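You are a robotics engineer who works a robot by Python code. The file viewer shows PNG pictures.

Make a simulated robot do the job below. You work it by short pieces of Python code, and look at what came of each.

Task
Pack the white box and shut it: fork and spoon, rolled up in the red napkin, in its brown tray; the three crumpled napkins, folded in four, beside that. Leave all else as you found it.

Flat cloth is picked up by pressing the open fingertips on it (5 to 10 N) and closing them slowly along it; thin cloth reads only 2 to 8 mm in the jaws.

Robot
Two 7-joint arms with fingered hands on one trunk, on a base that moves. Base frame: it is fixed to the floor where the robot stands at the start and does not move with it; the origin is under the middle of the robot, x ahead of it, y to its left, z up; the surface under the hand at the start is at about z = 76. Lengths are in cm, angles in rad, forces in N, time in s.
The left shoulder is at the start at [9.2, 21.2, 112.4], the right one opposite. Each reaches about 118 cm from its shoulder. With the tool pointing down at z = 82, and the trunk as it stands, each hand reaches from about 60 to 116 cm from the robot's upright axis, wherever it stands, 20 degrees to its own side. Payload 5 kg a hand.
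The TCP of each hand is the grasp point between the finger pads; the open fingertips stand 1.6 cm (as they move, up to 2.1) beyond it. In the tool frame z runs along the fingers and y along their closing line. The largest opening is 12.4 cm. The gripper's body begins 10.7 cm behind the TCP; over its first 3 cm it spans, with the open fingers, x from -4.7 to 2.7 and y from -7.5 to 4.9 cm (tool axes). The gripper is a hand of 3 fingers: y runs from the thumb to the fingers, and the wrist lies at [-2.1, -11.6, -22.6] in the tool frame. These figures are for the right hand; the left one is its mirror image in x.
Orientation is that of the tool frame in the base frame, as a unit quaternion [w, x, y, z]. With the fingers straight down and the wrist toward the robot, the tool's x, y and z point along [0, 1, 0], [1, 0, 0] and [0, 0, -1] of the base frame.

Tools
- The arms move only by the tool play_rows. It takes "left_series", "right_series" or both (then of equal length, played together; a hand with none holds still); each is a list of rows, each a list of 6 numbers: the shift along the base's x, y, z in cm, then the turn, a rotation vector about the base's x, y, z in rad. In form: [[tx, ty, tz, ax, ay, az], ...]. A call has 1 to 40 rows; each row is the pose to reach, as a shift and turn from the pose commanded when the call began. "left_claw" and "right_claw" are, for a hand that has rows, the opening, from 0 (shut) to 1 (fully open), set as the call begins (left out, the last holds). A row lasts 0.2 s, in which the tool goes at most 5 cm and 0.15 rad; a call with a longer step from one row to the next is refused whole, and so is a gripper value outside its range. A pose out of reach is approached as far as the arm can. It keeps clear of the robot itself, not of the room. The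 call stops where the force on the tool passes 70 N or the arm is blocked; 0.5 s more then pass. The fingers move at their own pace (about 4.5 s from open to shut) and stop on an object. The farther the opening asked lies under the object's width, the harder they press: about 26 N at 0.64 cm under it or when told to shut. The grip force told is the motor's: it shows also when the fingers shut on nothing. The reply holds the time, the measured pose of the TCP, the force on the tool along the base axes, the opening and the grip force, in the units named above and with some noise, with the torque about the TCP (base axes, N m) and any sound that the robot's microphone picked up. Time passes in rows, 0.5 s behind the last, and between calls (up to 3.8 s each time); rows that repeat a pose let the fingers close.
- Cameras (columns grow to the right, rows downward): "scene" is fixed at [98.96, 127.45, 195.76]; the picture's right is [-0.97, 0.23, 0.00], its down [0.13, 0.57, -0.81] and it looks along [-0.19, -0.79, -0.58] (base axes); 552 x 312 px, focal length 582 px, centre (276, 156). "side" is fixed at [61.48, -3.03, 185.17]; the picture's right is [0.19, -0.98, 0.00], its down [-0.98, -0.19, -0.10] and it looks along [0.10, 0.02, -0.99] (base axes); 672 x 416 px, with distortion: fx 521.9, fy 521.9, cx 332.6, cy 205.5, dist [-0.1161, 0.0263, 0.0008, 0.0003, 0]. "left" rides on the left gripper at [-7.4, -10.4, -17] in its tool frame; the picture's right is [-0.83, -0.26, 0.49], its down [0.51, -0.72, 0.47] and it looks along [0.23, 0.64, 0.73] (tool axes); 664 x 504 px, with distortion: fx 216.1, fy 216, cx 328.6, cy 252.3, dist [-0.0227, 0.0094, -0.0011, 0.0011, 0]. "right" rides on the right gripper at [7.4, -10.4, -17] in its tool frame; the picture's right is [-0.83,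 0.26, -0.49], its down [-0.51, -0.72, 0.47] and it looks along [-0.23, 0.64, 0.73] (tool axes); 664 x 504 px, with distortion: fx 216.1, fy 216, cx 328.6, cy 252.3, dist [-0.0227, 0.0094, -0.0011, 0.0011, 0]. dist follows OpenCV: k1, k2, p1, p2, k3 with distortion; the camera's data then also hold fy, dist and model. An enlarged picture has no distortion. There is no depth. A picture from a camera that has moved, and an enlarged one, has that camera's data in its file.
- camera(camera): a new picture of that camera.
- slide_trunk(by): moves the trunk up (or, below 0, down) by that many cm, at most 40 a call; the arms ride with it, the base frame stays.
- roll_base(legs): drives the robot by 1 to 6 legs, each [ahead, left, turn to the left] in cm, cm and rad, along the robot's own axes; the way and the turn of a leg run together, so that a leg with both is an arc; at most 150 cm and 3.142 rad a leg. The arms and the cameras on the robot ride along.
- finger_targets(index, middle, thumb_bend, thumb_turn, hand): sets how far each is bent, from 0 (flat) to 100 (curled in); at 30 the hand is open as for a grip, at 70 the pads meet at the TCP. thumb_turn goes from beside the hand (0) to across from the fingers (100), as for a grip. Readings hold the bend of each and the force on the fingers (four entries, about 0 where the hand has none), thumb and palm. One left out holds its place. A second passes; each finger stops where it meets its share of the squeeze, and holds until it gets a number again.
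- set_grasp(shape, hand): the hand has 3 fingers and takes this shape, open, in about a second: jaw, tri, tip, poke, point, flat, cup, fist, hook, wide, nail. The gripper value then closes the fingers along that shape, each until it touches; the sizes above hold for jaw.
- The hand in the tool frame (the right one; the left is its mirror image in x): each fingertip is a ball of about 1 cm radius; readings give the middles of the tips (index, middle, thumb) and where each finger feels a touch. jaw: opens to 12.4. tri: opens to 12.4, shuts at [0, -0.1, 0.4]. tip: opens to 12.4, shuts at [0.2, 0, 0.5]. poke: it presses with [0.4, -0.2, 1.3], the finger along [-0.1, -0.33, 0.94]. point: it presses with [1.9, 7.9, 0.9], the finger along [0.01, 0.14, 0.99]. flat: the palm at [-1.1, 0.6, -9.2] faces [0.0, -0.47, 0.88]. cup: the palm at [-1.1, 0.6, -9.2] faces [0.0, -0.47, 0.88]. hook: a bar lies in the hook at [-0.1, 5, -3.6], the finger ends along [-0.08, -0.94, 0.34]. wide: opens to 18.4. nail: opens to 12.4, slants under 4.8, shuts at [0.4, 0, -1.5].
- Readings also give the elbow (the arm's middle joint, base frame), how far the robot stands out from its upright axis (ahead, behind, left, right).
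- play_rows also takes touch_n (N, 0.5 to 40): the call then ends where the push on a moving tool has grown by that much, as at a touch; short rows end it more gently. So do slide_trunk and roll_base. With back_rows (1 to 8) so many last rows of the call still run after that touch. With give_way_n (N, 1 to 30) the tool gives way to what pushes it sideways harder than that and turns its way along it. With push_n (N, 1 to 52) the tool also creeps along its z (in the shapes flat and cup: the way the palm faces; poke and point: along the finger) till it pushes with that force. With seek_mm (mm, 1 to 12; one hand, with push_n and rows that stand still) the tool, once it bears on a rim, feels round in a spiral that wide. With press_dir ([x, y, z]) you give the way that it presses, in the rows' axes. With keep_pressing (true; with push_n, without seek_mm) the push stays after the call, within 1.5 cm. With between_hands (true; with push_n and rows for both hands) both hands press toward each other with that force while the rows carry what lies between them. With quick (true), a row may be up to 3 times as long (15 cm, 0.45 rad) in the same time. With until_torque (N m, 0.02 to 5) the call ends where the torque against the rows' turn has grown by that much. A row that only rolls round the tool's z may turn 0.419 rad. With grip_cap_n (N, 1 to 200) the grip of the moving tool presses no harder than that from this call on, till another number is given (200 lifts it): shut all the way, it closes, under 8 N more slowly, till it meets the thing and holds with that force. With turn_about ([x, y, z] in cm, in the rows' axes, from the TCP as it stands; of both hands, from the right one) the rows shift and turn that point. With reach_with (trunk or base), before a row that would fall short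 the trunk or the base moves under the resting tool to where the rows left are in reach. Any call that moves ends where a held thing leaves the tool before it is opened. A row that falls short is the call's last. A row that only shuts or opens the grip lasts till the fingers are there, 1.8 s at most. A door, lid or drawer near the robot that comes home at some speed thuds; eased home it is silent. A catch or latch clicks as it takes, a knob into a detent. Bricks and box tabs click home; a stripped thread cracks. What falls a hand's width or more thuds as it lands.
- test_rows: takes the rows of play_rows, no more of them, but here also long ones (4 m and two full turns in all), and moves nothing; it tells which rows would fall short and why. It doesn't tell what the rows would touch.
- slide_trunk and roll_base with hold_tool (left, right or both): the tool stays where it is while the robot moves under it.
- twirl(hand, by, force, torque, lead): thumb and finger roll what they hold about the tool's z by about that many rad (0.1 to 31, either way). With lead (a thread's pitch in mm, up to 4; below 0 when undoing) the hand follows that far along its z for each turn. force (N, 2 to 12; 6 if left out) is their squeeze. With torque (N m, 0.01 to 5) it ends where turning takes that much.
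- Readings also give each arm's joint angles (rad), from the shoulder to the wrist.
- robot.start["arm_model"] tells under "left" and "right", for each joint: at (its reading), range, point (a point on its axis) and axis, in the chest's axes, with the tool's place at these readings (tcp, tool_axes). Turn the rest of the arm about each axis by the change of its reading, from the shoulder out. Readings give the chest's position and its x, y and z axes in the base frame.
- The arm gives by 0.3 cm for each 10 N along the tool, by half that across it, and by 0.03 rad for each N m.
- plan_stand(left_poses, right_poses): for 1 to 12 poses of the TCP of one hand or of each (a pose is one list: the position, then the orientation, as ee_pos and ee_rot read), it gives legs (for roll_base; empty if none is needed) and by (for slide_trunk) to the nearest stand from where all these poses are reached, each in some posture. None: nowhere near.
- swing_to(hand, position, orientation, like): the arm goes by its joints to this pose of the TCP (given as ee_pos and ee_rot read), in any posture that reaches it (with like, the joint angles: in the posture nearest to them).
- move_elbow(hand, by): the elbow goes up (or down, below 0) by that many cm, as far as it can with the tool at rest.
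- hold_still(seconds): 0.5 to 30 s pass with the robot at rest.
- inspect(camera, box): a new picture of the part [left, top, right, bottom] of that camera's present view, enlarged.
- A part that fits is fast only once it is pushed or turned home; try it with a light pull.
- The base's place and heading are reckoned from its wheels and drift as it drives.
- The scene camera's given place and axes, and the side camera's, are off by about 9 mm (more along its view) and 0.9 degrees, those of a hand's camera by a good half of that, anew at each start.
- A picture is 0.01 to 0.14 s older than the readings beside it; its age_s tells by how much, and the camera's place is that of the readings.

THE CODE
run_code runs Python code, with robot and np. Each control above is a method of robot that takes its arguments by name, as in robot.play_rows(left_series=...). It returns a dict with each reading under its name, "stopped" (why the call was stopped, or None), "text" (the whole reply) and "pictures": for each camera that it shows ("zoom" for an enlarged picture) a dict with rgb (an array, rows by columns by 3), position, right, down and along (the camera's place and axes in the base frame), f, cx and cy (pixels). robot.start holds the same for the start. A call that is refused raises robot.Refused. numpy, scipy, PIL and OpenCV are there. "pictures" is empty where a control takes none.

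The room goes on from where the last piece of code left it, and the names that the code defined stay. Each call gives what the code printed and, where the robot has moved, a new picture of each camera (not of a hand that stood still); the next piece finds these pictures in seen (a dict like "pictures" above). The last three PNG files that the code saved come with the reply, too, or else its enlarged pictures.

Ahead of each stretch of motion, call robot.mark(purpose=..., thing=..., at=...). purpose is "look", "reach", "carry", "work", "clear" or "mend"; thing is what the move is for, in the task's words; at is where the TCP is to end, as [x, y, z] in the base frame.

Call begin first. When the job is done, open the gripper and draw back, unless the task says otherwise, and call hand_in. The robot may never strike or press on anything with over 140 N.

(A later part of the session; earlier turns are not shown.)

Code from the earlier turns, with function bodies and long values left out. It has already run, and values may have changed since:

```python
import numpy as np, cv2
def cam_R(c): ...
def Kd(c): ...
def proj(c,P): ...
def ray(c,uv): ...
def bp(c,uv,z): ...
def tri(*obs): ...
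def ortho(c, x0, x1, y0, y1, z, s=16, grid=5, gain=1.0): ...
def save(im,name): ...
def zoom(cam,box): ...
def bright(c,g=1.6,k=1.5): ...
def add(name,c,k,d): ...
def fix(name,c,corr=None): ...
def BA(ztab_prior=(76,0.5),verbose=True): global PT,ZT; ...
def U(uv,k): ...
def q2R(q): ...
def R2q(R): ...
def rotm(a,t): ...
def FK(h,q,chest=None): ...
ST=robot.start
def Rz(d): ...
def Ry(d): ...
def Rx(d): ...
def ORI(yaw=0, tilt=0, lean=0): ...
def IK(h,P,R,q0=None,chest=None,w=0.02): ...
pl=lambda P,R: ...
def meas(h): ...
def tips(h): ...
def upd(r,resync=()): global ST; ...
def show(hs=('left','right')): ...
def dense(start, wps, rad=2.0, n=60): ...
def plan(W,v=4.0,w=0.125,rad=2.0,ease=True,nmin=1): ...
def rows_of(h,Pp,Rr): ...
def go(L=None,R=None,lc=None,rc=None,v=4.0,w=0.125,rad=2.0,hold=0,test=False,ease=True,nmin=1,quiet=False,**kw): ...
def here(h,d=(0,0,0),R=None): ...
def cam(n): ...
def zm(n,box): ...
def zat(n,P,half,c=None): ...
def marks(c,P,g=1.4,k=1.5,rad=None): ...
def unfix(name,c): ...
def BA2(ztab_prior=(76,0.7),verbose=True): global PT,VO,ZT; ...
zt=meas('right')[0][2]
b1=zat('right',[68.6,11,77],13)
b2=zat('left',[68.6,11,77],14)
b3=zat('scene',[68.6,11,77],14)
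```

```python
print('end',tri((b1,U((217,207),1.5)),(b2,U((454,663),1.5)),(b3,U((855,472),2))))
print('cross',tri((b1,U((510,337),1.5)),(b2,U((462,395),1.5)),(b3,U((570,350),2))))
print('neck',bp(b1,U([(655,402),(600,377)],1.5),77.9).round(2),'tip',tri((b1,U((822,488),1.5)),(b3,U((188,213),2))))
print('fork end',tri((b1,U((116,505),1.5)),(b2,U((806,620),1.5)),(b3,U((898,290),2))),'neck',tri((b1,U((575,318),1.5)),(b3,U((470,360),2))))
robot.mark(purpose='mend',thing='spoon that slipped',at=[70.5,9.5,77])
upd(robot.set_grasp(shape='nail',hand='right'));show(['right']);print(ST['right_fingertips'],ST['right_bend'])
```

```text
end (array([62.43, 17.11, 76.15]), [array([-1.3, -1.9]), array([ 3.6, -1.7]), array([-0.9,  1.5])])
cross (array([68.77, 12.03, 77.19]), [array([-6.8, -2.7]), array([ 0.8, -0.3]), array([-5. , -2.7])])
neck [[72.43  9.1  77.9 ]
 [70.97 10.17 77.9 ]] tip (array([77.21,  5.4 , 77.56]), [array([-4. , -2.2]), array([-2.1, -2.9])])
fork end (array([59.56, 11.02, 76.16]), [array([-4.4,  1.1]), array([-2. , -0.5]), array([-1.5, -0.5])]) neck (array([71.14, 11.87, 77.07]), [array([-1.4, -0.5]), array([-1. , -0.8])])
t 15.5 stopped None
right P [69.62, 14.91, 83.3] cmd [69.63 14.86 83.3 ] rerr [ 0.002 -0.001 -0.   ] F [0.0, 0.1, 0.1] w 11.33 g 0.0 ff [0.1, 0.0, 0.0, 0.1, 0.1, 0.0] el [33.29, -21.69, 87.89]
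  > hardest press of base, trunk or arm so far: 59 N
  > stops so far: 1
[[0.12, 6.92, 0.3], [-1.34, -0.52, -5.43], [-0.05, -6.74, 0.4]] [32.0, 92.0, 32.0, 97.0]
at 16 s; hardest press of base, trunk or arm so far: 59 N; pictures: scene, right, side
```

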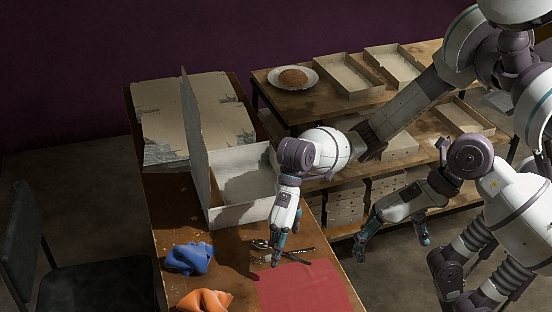

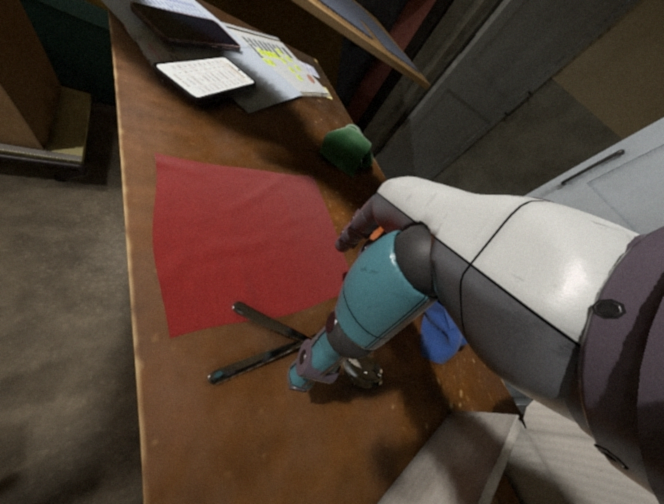

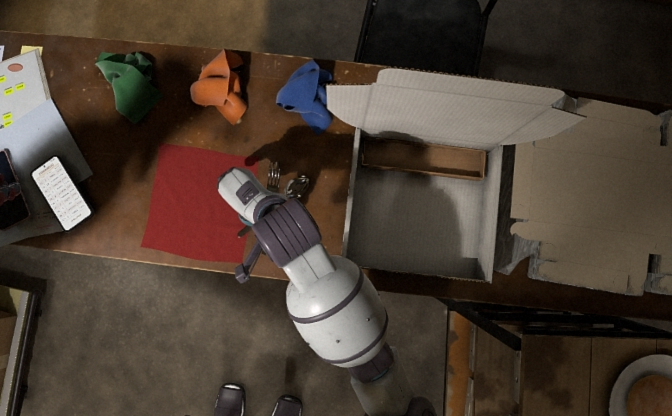

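```python
go(R=[([71.0,10.3,82.5],ORI(51.3)),([71.3,9.95,79.6],ORI(51.3))],rc=1.8,v=1.2,grip_cap_n=8,hold=4)
print(ST['right_fingertips'],tips('right').round(2))
b1=zat('right',[71.3,10,78],8);save(marks(b1,tips('right')),'a1.png')
b2=zat('left',[71.3,10,78],9);save(marks(b2,tips('right'),rad=1),'a2.png')
```

```text
t 19.6 stopped None
right P [71.29, 10.01, 79.61] cmd [71.3   9.95 79.6 ] rerr [0.    0.    0.001] F [0.1, 0.2, 0.1] w 1.86 g 0.0 ff [0.2, 0.0, 0.0, 0.1, 0.0, 0.1] el [31.48, -24.51, 87.6]
  > right joints allow a turn about the tool's z of: [2.269, -3.142]
  > hardest press of base, trunk or arm so far: 59 N
  > stops so far: 1
[[0.55, 1.69, -1.49], [-1.34, -0.45, -5.84], [0.26, -2.03, -1.67]] [[71.92 11.67 81.1 ]
 [72.06  8.82 85.45]
 [69.82  8.59 81.28]]
at 20 s; hardest press of base, trunk or arm so far: 59 N; pictures: scene, right, side, a1.png, a2.png
```

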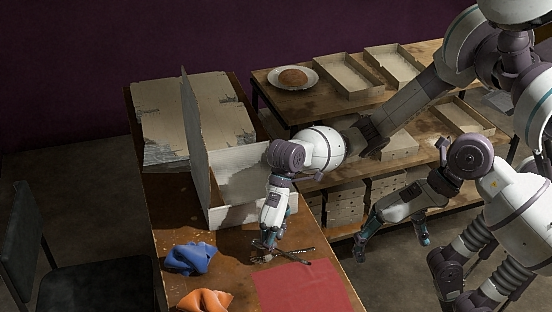

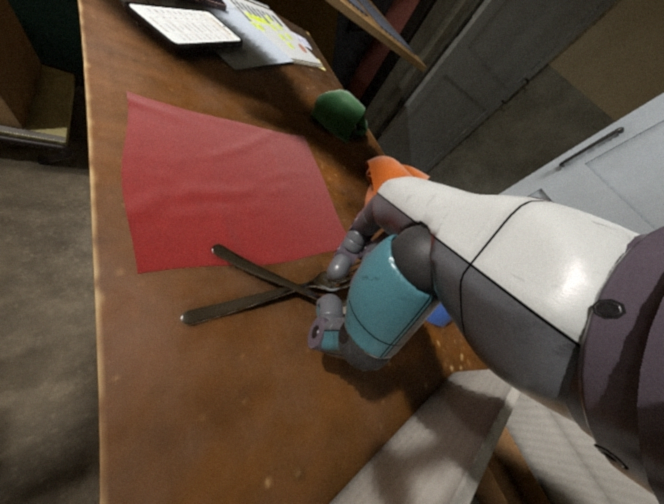

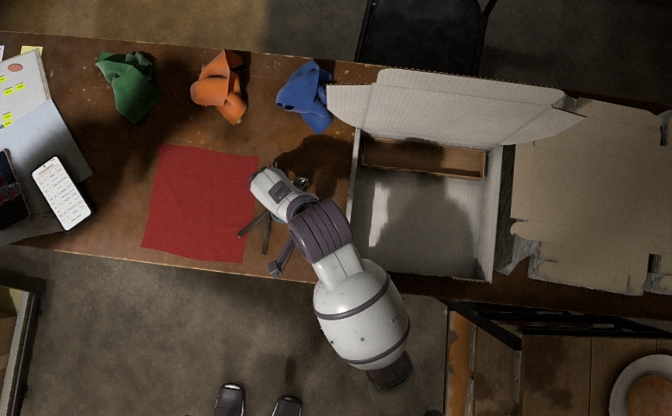

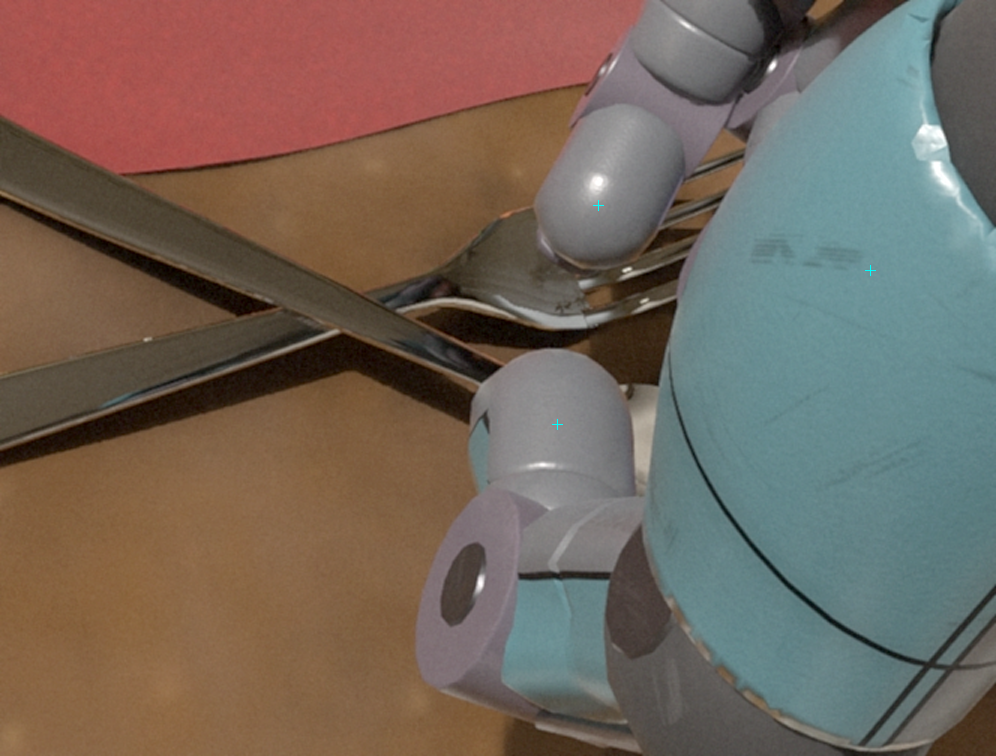

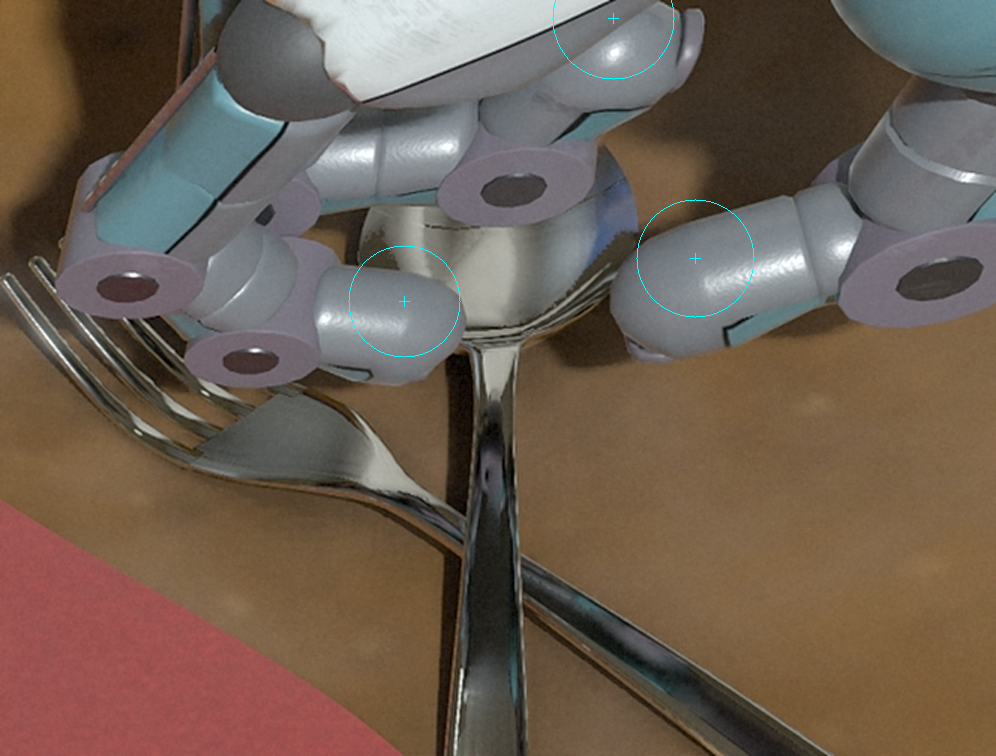

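```python
go(R=[([71.35,9.9,76.5],None)],v=0.6,touch_n=1.5)
print(tips('right').round(2))
b2=zat('left',[71.3,10,78],7);save(marks(b2,tips('right'),rad=1),'a1.png')
b1=zat('right',[71.3,10,78],7);save(marks(b1,tips('right')),'a2.png')
```

```text
t 21.5 stopped stopped in row 7 (right hand): the force on the tool changed by as much as was asked; the commanded pose now lies on the row's line, as far along as the tool got
right P [71.31, 9.95, 77.11] cmd [71.3   9.95 77.07] rerr [0. 0. 0.] F [0.4, 0.3, 1.2] w 1.66 g 0.1 ff [1.1, 0.1, 0.1, 0.1, 0.1, 0.1] el [30.7, -24.4, 87.11]
  > right joints allow a turn about the tool's z of: [2.443, -3.142]
  > hardest press of base, trunk or arm so far: 59 N
  > stops so far: 1
  > stopped in row 7 (right hand): the force on the tool changed by as much as was asked; the commanded pose now lies on the row's line, as far along as the tool got
[[72.01 11.77 78.49]
 [72.02  8.88 82.85]
 [69.86  8.6  78.63]]
at 22 s; hardest press of base, trunk or arm so far: 59 N; pictures: scene, right, side, a1.png, a2.png
```

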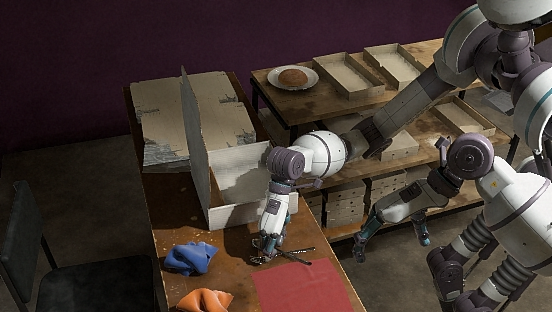

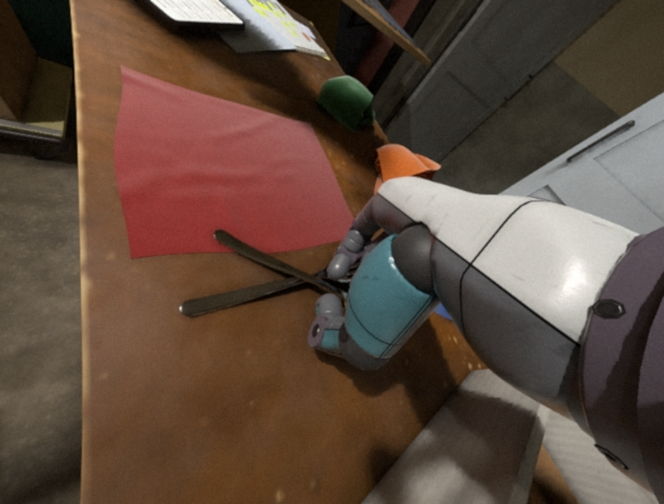

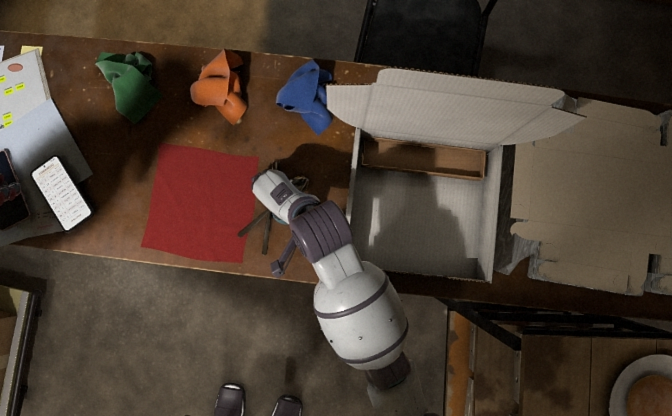

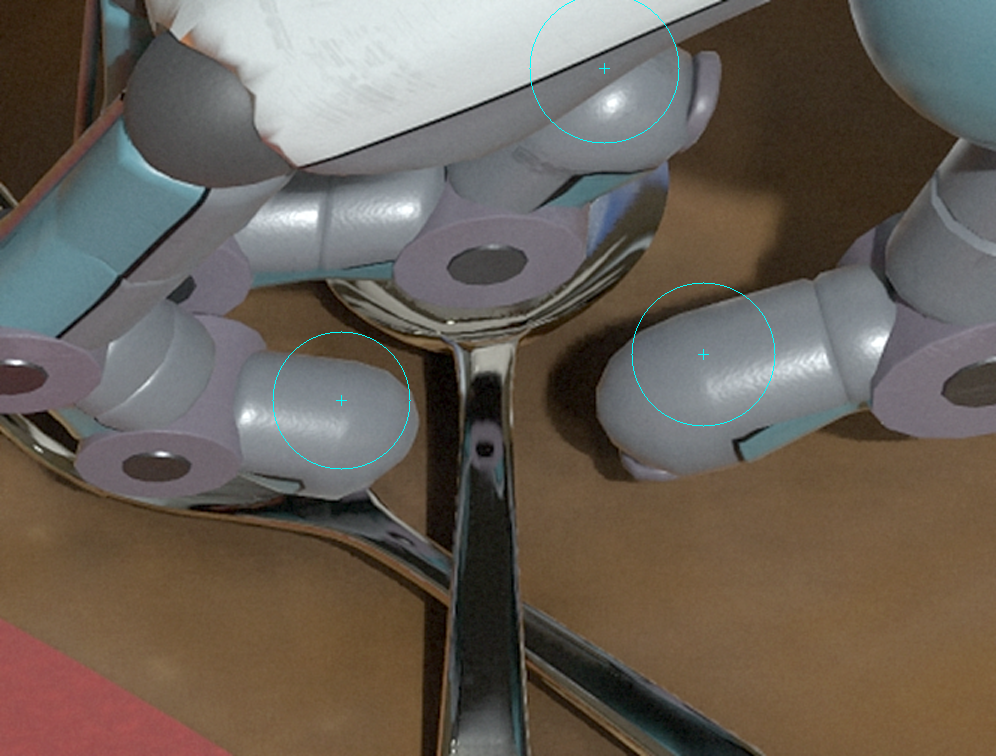

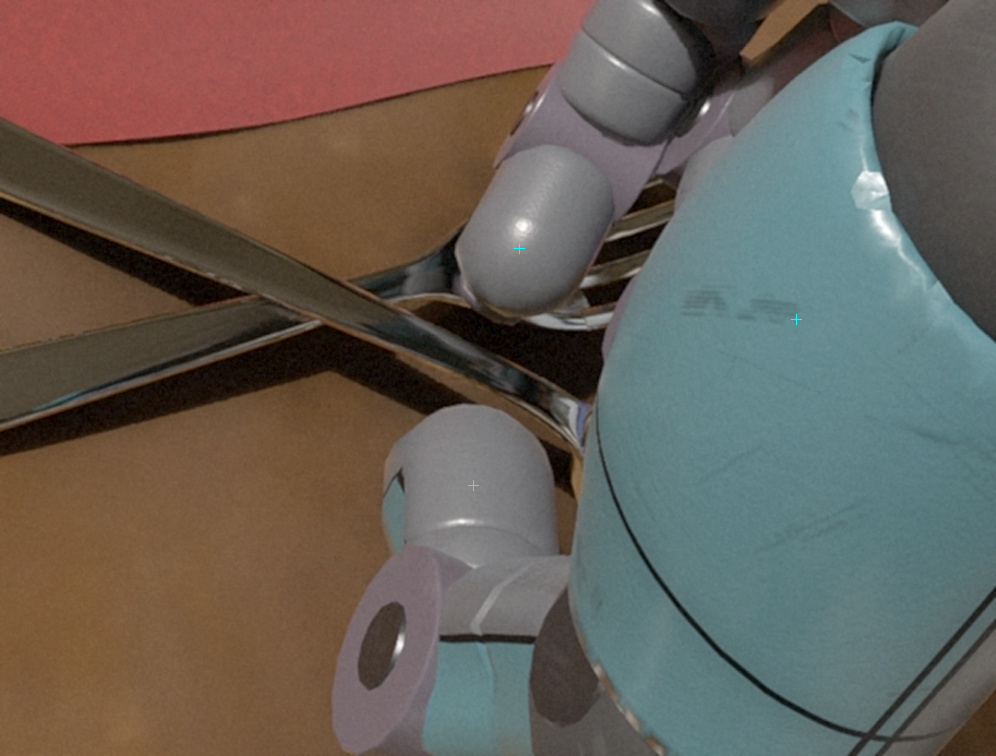

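```python
go(R=[here('right')],rc=0,grip_cap_n=8,hold=5);print(ST['right_fingertips'],ST.get('right_touch'))
robot.mark(purpose='carry',thing='spoon onto the red napkin',at=[70.7,25.5,77.2])
go(R=[here('right',(0,0,2.4))],v=0.8);print(ST['right_fingertips'],ST.get('right_touch'))
b2=zat('left',[70,11,79],12);save(bright(b2),'a1.png')
b1=zat('right',[70,11,79],11);save(bright(b1),'a2.png')
b3=zat('scene',[70,11,79],12);save(bright(b3,1.4,2),'a3.png')
```

```text
t 23.5 stopped None
right P [71.34, 9.95, 77.19] cmd [71.3   9.95 77.07] rerr [-0.002  0.001 -0.   ] F [0.3, 0.4, 1.9] w 0.0 g 4.7 ff [3.9, 0.0, 0.0, 0.1, 4.5, 0.0] el [30.7, -24.4, 87.11]
  > right joints allow a turn about the tool's z of: [2.443, -3.142]
  > hardest press of base, trunk or arm so far: 59 N
  > stops so far: 1
[[0.59, 0.77, -1.36], [-1.25, -0.41, -6.53], [0.33, -1.1, -1.68]] [[0.63, 0.1, -1.03], None, [0.32, -0.37, -0.87]]
t 25.0 stopped None
right P [71.33, 9.95, 79.53] cmd [71.3   9.95 79.47] rerr [-0.002  0.001 -0.   ] F [0.3, 0.2, -0.5] w 0.0 g 8.5 ff [8.3, 0.0, 0.0, 0.0, 6.8, 0.2] el [31.5, -24.58, 87.72]
  > right joints allow a turn about the tool's z of: [2.269, -3.142]
  > hardest press of base, trunk or arm so far: 59 N
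  > stops so far: 1
[[0.68, 0.66, -1.44], [-1.26, -0.33, -7.11], [0.33, -1.1, -1.68]] [[0.48, 0.09, -0.82], None, [0.59, -0.44, -0.84]]
at 25 s; hardest press of base, trunk or arm so far: 59 N; pictures: scene, right, side, a1.png, a2.png, a3.png
```

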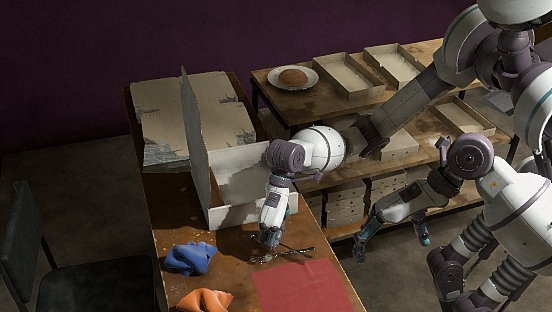

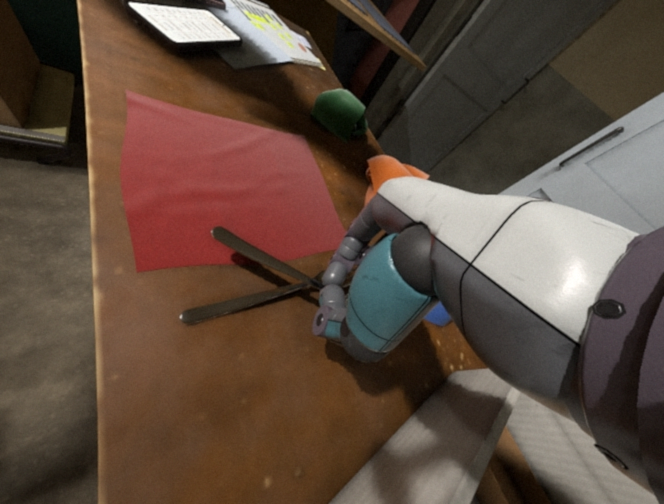

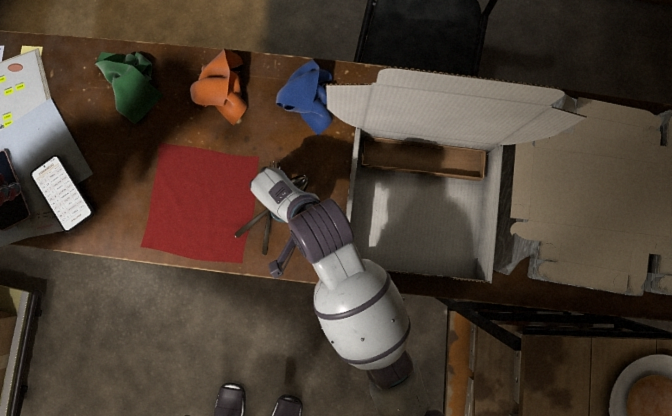

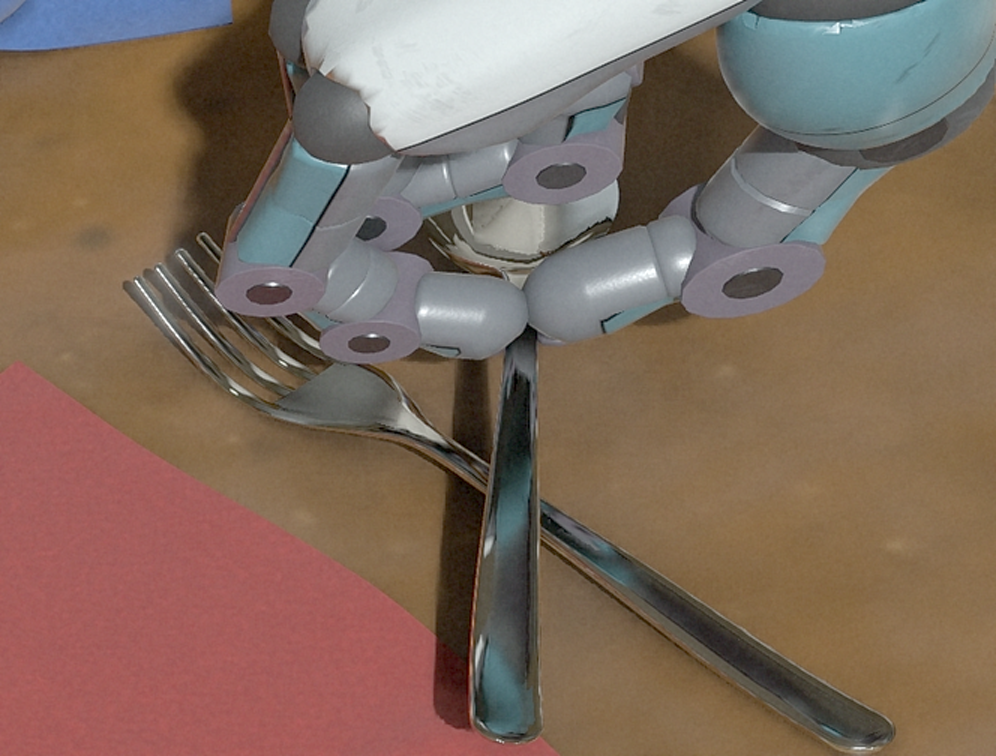

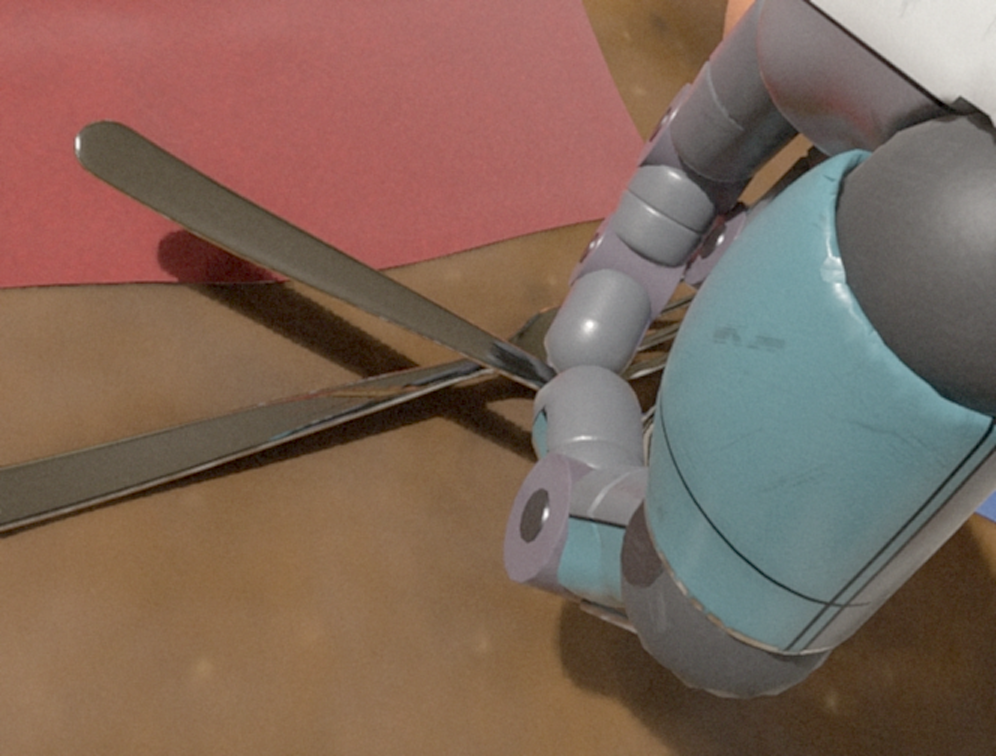

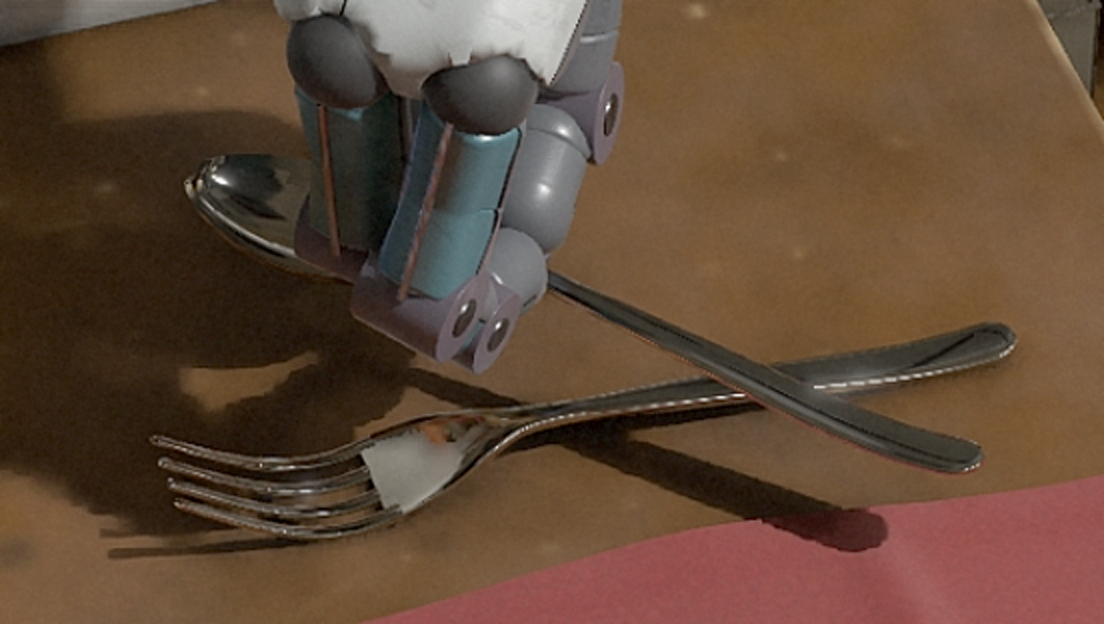

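```python
E,er=tri((b1,U((78,143),1.5)),(b2,U((506,742),1.5)),(b3,U((978,460),2)));print(E,er)
P,Rm=meas('right');G=P+Rm@np.array([0.5,-0.18,-0.85]);d=G-E;hd=np.degrees(np.arctan2(d[1],d[0]));print(G,d,np.linalg.norm(d),hd)
yaw=51.3+(-87-hd);Rt=ORI(yaw);Gt=np.array([70.8,27.3-(np.linalg.norm(d)-9.5),0]);Pt=Gt-Rt@np.array([0.5,-0.18,-0.85]);print(yaw,Pt)
go(R=[([71.2,12,80.6],ORI(48)),([Pt[0],Pt[1],80.2],Rt),([Pt[0],Pt[1],77.2],Rt)],v=1.8,w=0.08,rad=1.5)
b2=zat('left',[70,27,77],16);save(bright(b2),'a1.png')
b3=zat('scene',[70,27,77],15);save(bright(b3,1.4,2),'a3.png')
```

```text
[62.21 17.24 78.92] [array([-2.2, -1.1]), array([ 2.8, -3.5]), array([0.2, 2.6])]
[70.827076   10.12166085 80.38      ] [ 8.617076   -7.11833915  1.46      ] 11.271927562589704 -39.559213720207794
3.8592137202077907 [71.01324437 25.04132113 -0.85      ]
t 28.2 stopped None
right P [71.05, 25.03, 77.29] cmd [71.01 25.04 77.2 ] rerr [0.    0.    0.002] F [0.2, 0.4, -0.2] w 0.0 g 8.1 ff [8.5, 0.1, 0.0, 0.0, 8.4, 0.0] el [33.71, -11.2, 86.19]
  > right joints allow a turn about the tool's z of: [1.222, -3.84]
  > hardest press of base, trunk or arm so far: 59 N
  > stops so far: 1
at 28 s; hardest press of base, trunk or arm so far: 59 N; pictures: scene, right, side, a1.png, a3.png
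```

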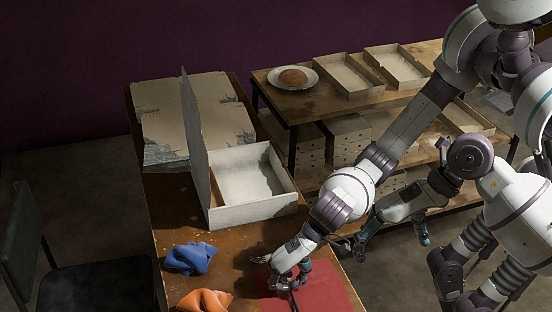

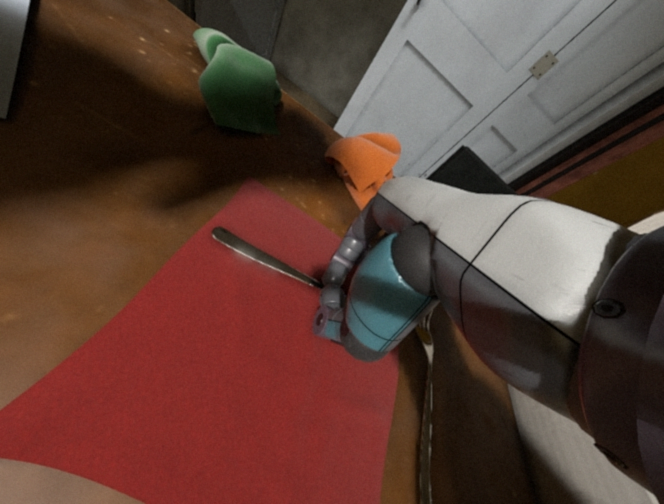

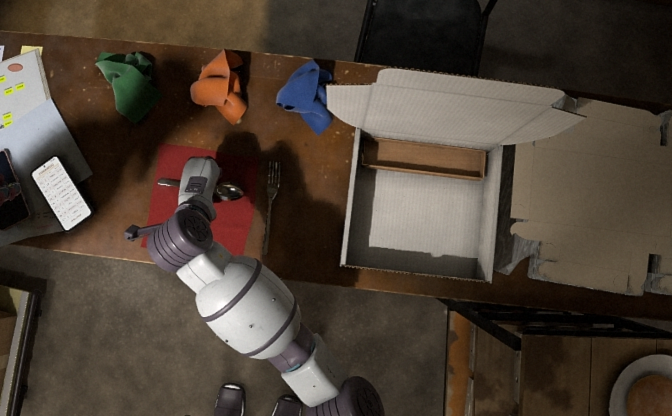

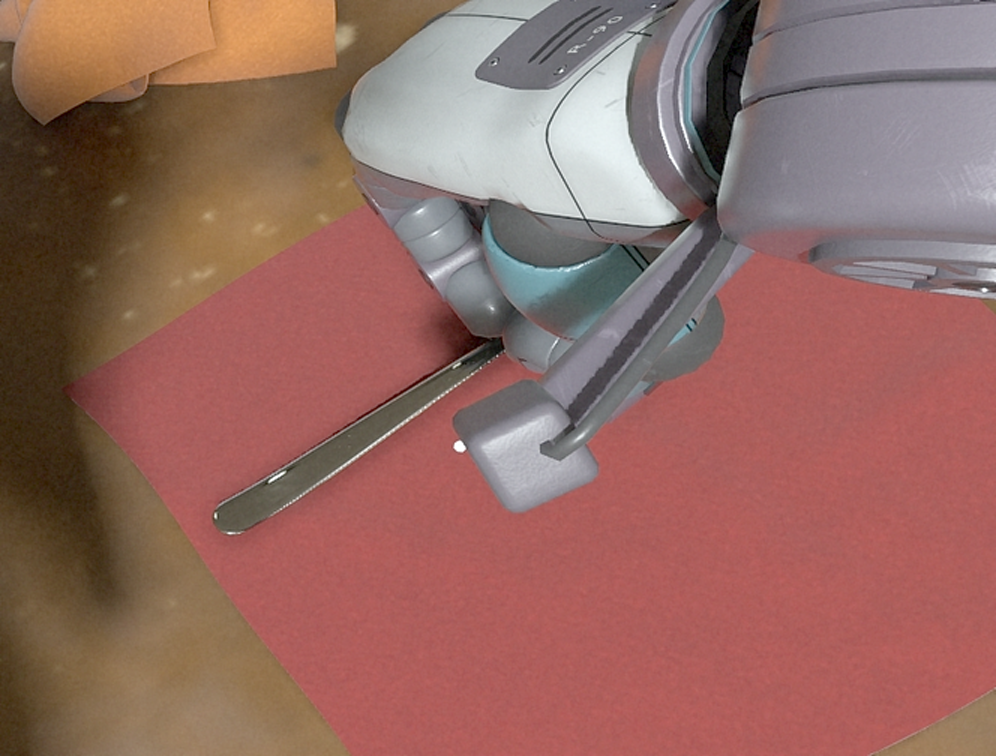

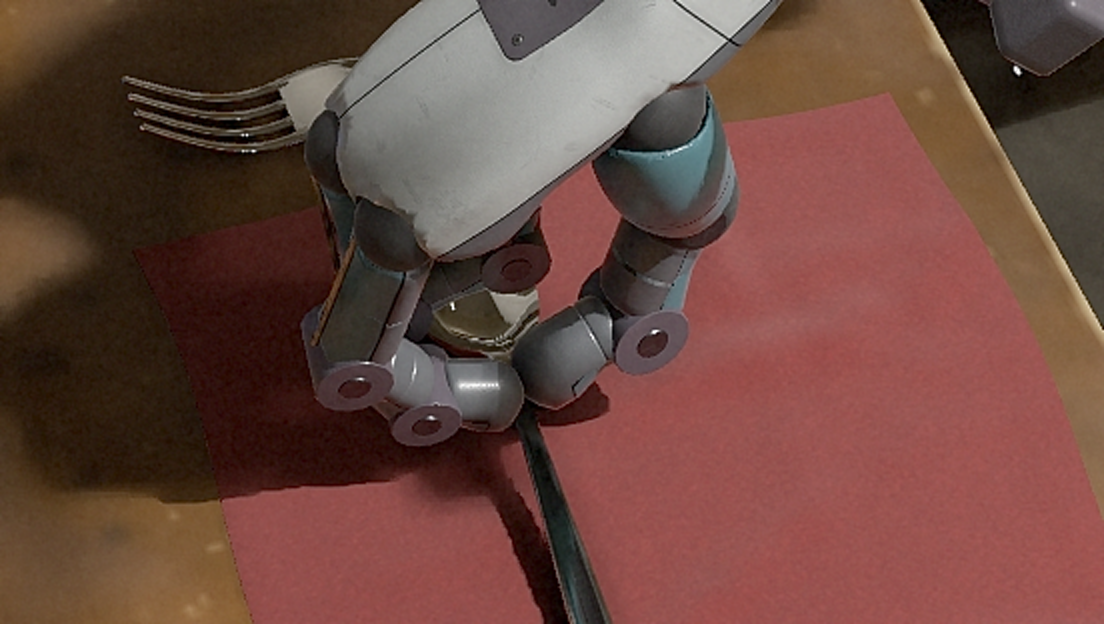

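```python
robot.mark(purpose='clear',thing='spoon',at=[71,25,81])
go(R=[here('right',(0,0,-0.15))],rc=1.7,hold=2,quiet=True)
Rt=ORI(94.5);Pt=np.array([69.2,11.8,0])-Rt@np.array([0.45,-0.18,0])
robot.mark(purpose='reach',thing='fork',at=[float(Pt[0]),float(Pt[1]),76.2])
go(R=[here('right',(0,0,4.5),ORI(8)),([Pt[0],Pt[1]+1,81],ORI(88)),([Pt[0],Pt[1],78.2],Rt)],v=3)
print(tips('right').round(2))
b1=zat('right',[67,12,77],10);save(marks(b1,list(tips('right'))+[np.array([69.2,11.8,77.05]),np.array([59.56,11.05,76.3])]),'a1.png')
b2=zat('left',[70,22,77],18);save(bright(b2),'a2.png')
```

```text
t 32.9 stopped None
right P [69.66, 11.99, 78.21] cmd [69.63 12.01 78.2 ] rerr [-0.002 -0.002 -0.004] F [0.0, 0.5, -0.1] w 1.76 g 0.1 ff [0.0, 0.0, 0.0, 0.0, 0.0, 0.1] el [38.6, -27.09, 94.6]
  > right joints allow a turn about the tool's z of: [3.142, -2.443]
  > hardest press of base, trunk or arm so far: 59 N
  > stops so far: 1
[[69.01 13.69 79.71]
 [71.   11.76 83.91]
 [69.5  10.08 79.92]]
at 33 s; hardest press of base, trunk or arm so far: 59 N; pictures: scene, right, side, a1.png, a2.png
```

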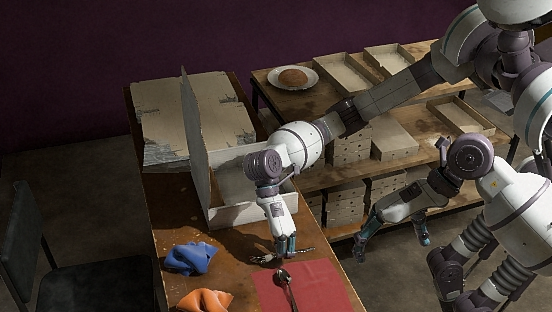

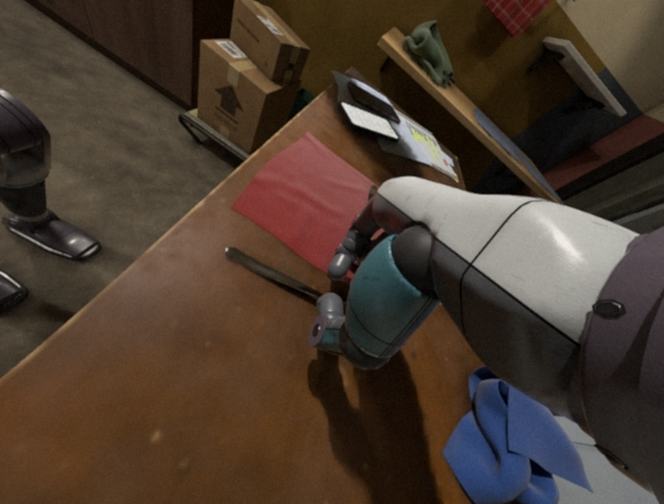

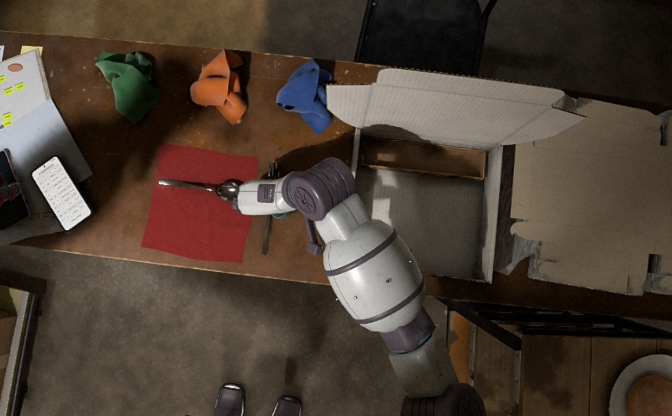

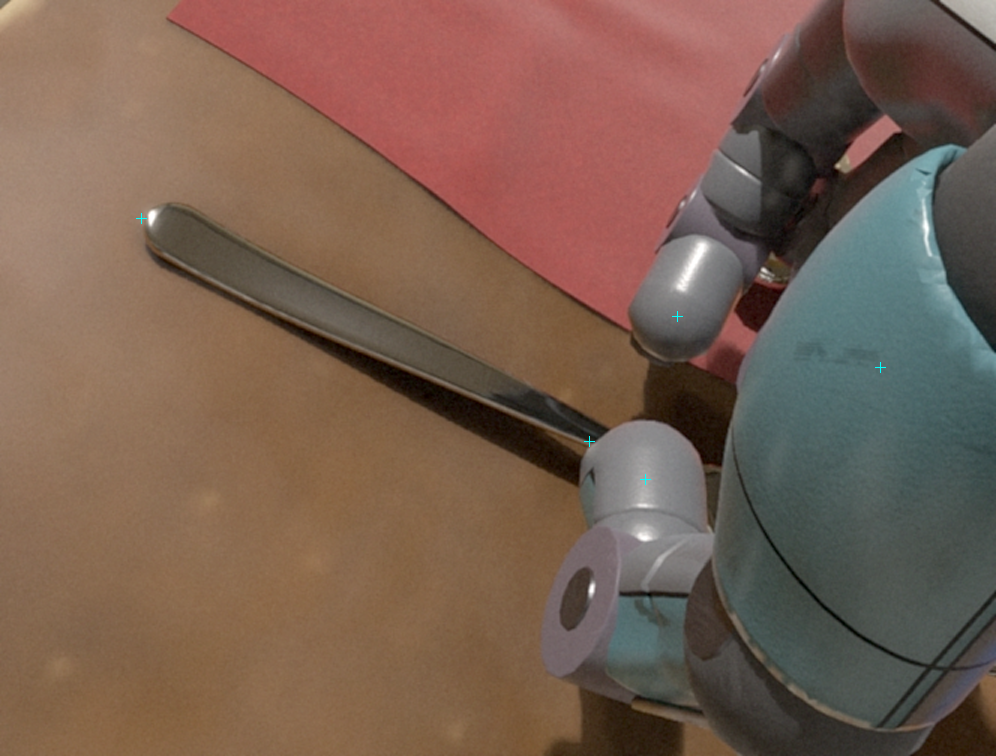

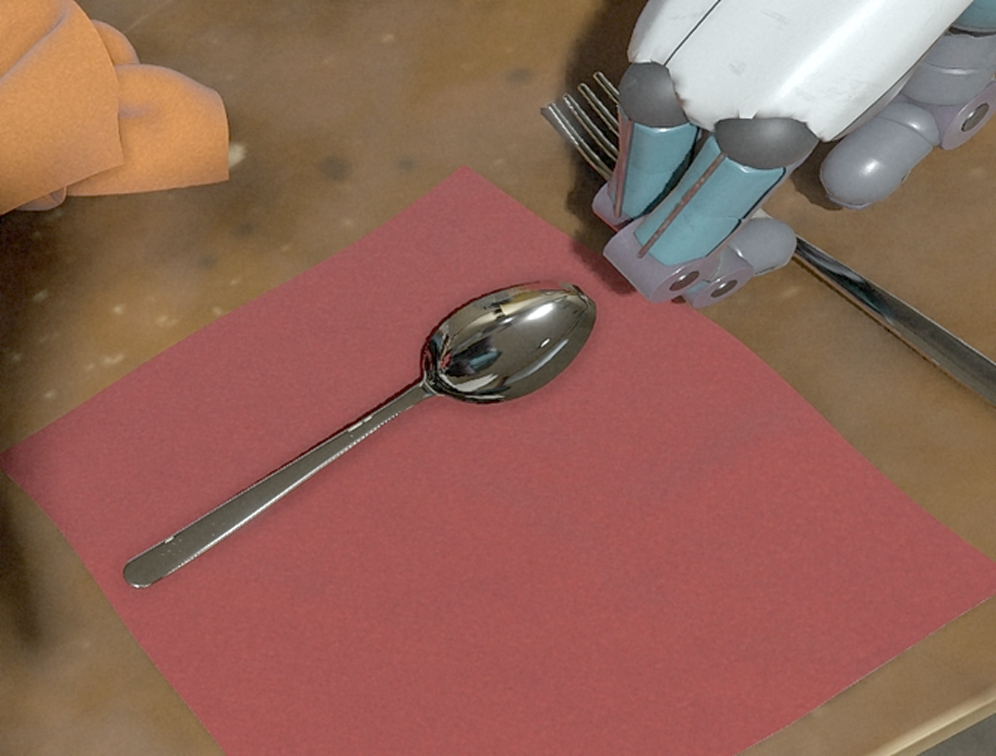

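```python
go(R=[here('right',(0,0.1,-2.8))],v=0.7,touch_n=1.5);print(tips('right').round(2))
go(R=[here('right',(0,0,0.03))],rc=0,grip_cap_n=8,hold=6);print(ST['right_fingertips'],ST.get('right_touch'))
robot.mark(purpose='carry',thing='fork onto the spoon on the red napkin',at=[70.7,27,77.5])
go(R=[here('right',(0,0,3.2))],v=0.8);print(ST['right_fingertips'],ST.get('right_touch'))
b2=zat('left',[70,12,80],13);save(bright(b2),'a1.png')
b1=zat('right',[67,12,80],11);save(bright(b1),'a2.png')
b3=zat('scene',[70,18,78],20);save(bright(b3,1.4,2),'a3.png')
```

```text
t 34.8 stopped stopped in row 6 (right hand): the force on the tool changed by as much as was asked; the commanded pose now lies on the row's line, as far along as the tool got
right P [69.64, 12.05, 75.99] cmd [69.64 12.04 75.93] rerr [0. 0. 0.] F [0.0, 0.5, 2.1] w 1.66 g 0.0 ff [2.1, 0.0, 0.0, 0.0, 0.0, 0.1] el [38.21, -26.91, 94.2]
  > right joints allow a turn about the tool's z of: [3.142, -2.443]
  > hardest press of base, trunk or arm so far: 59 N
  > stops so far: 1
  > stopped in row 6 (right hand): the force on the tool changed by as much as was asked; the commanded pose now lies on the row's line, as far along as the tool got
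[[68.98 13.91 77.36]
 [70.98 11.83 81.69]
 [69.48 10.14 77.71]]
t 37.1 stopped None
right P [69.66, 12.05, 75.96] cmd [69.64 12.04 75.96] rerr [-0.002 -0.    -0.   ] F [0.1, 0.4, 0.3] w 0.26 g 8.5 ff [6.0, 0.0, 0.0, 0.0, 5.9, 0.0] el [38.21, -26.91, 94.2]
  > right joints allow a turn about the tool's z of: [3.142, -2.443]
  > hardest press of base, trunk or arm so far: 59 N
  > stops so far: 1
[[0.6, 0.94, -1.48], [-1.17, -0.3, -7.06], [0.27, -1.34, -1.69]] [[0.54, 0.14, -1.43], None, [0.36, -0.5, -1.41]]
t 38.8 stopped None
right P [69.68, 12.05, 79.11] cmd [69.64 12.04 79.16] rerr [-0.002 -0.    -0.   ] F [0.1, 0.0, -0.6] w 0.0 g 5.2 ff [6.4, 0.1, 0.0, 0.0, 6.6, 0.1] el [38.9, -27.2, 95.11]
  > right joints allow a turn about the tool's z of: [2.967, -2.443]
  > hardest press of base, trunk or arm so far: 59 N
  > stops so far: 1
[[0.66, 0.74, -1.49], [-1.19, -0.42, -6.73], [0.29, -1.23, -1.73]] [[0.3, 0.14, -0.8], None, [0.49, -0.53, -0.75]]
at 39 s; hardest press of base, trunk or arm so far: 59 N; pictures: scene, right, side, a1.png, a2.png, a3.png
```

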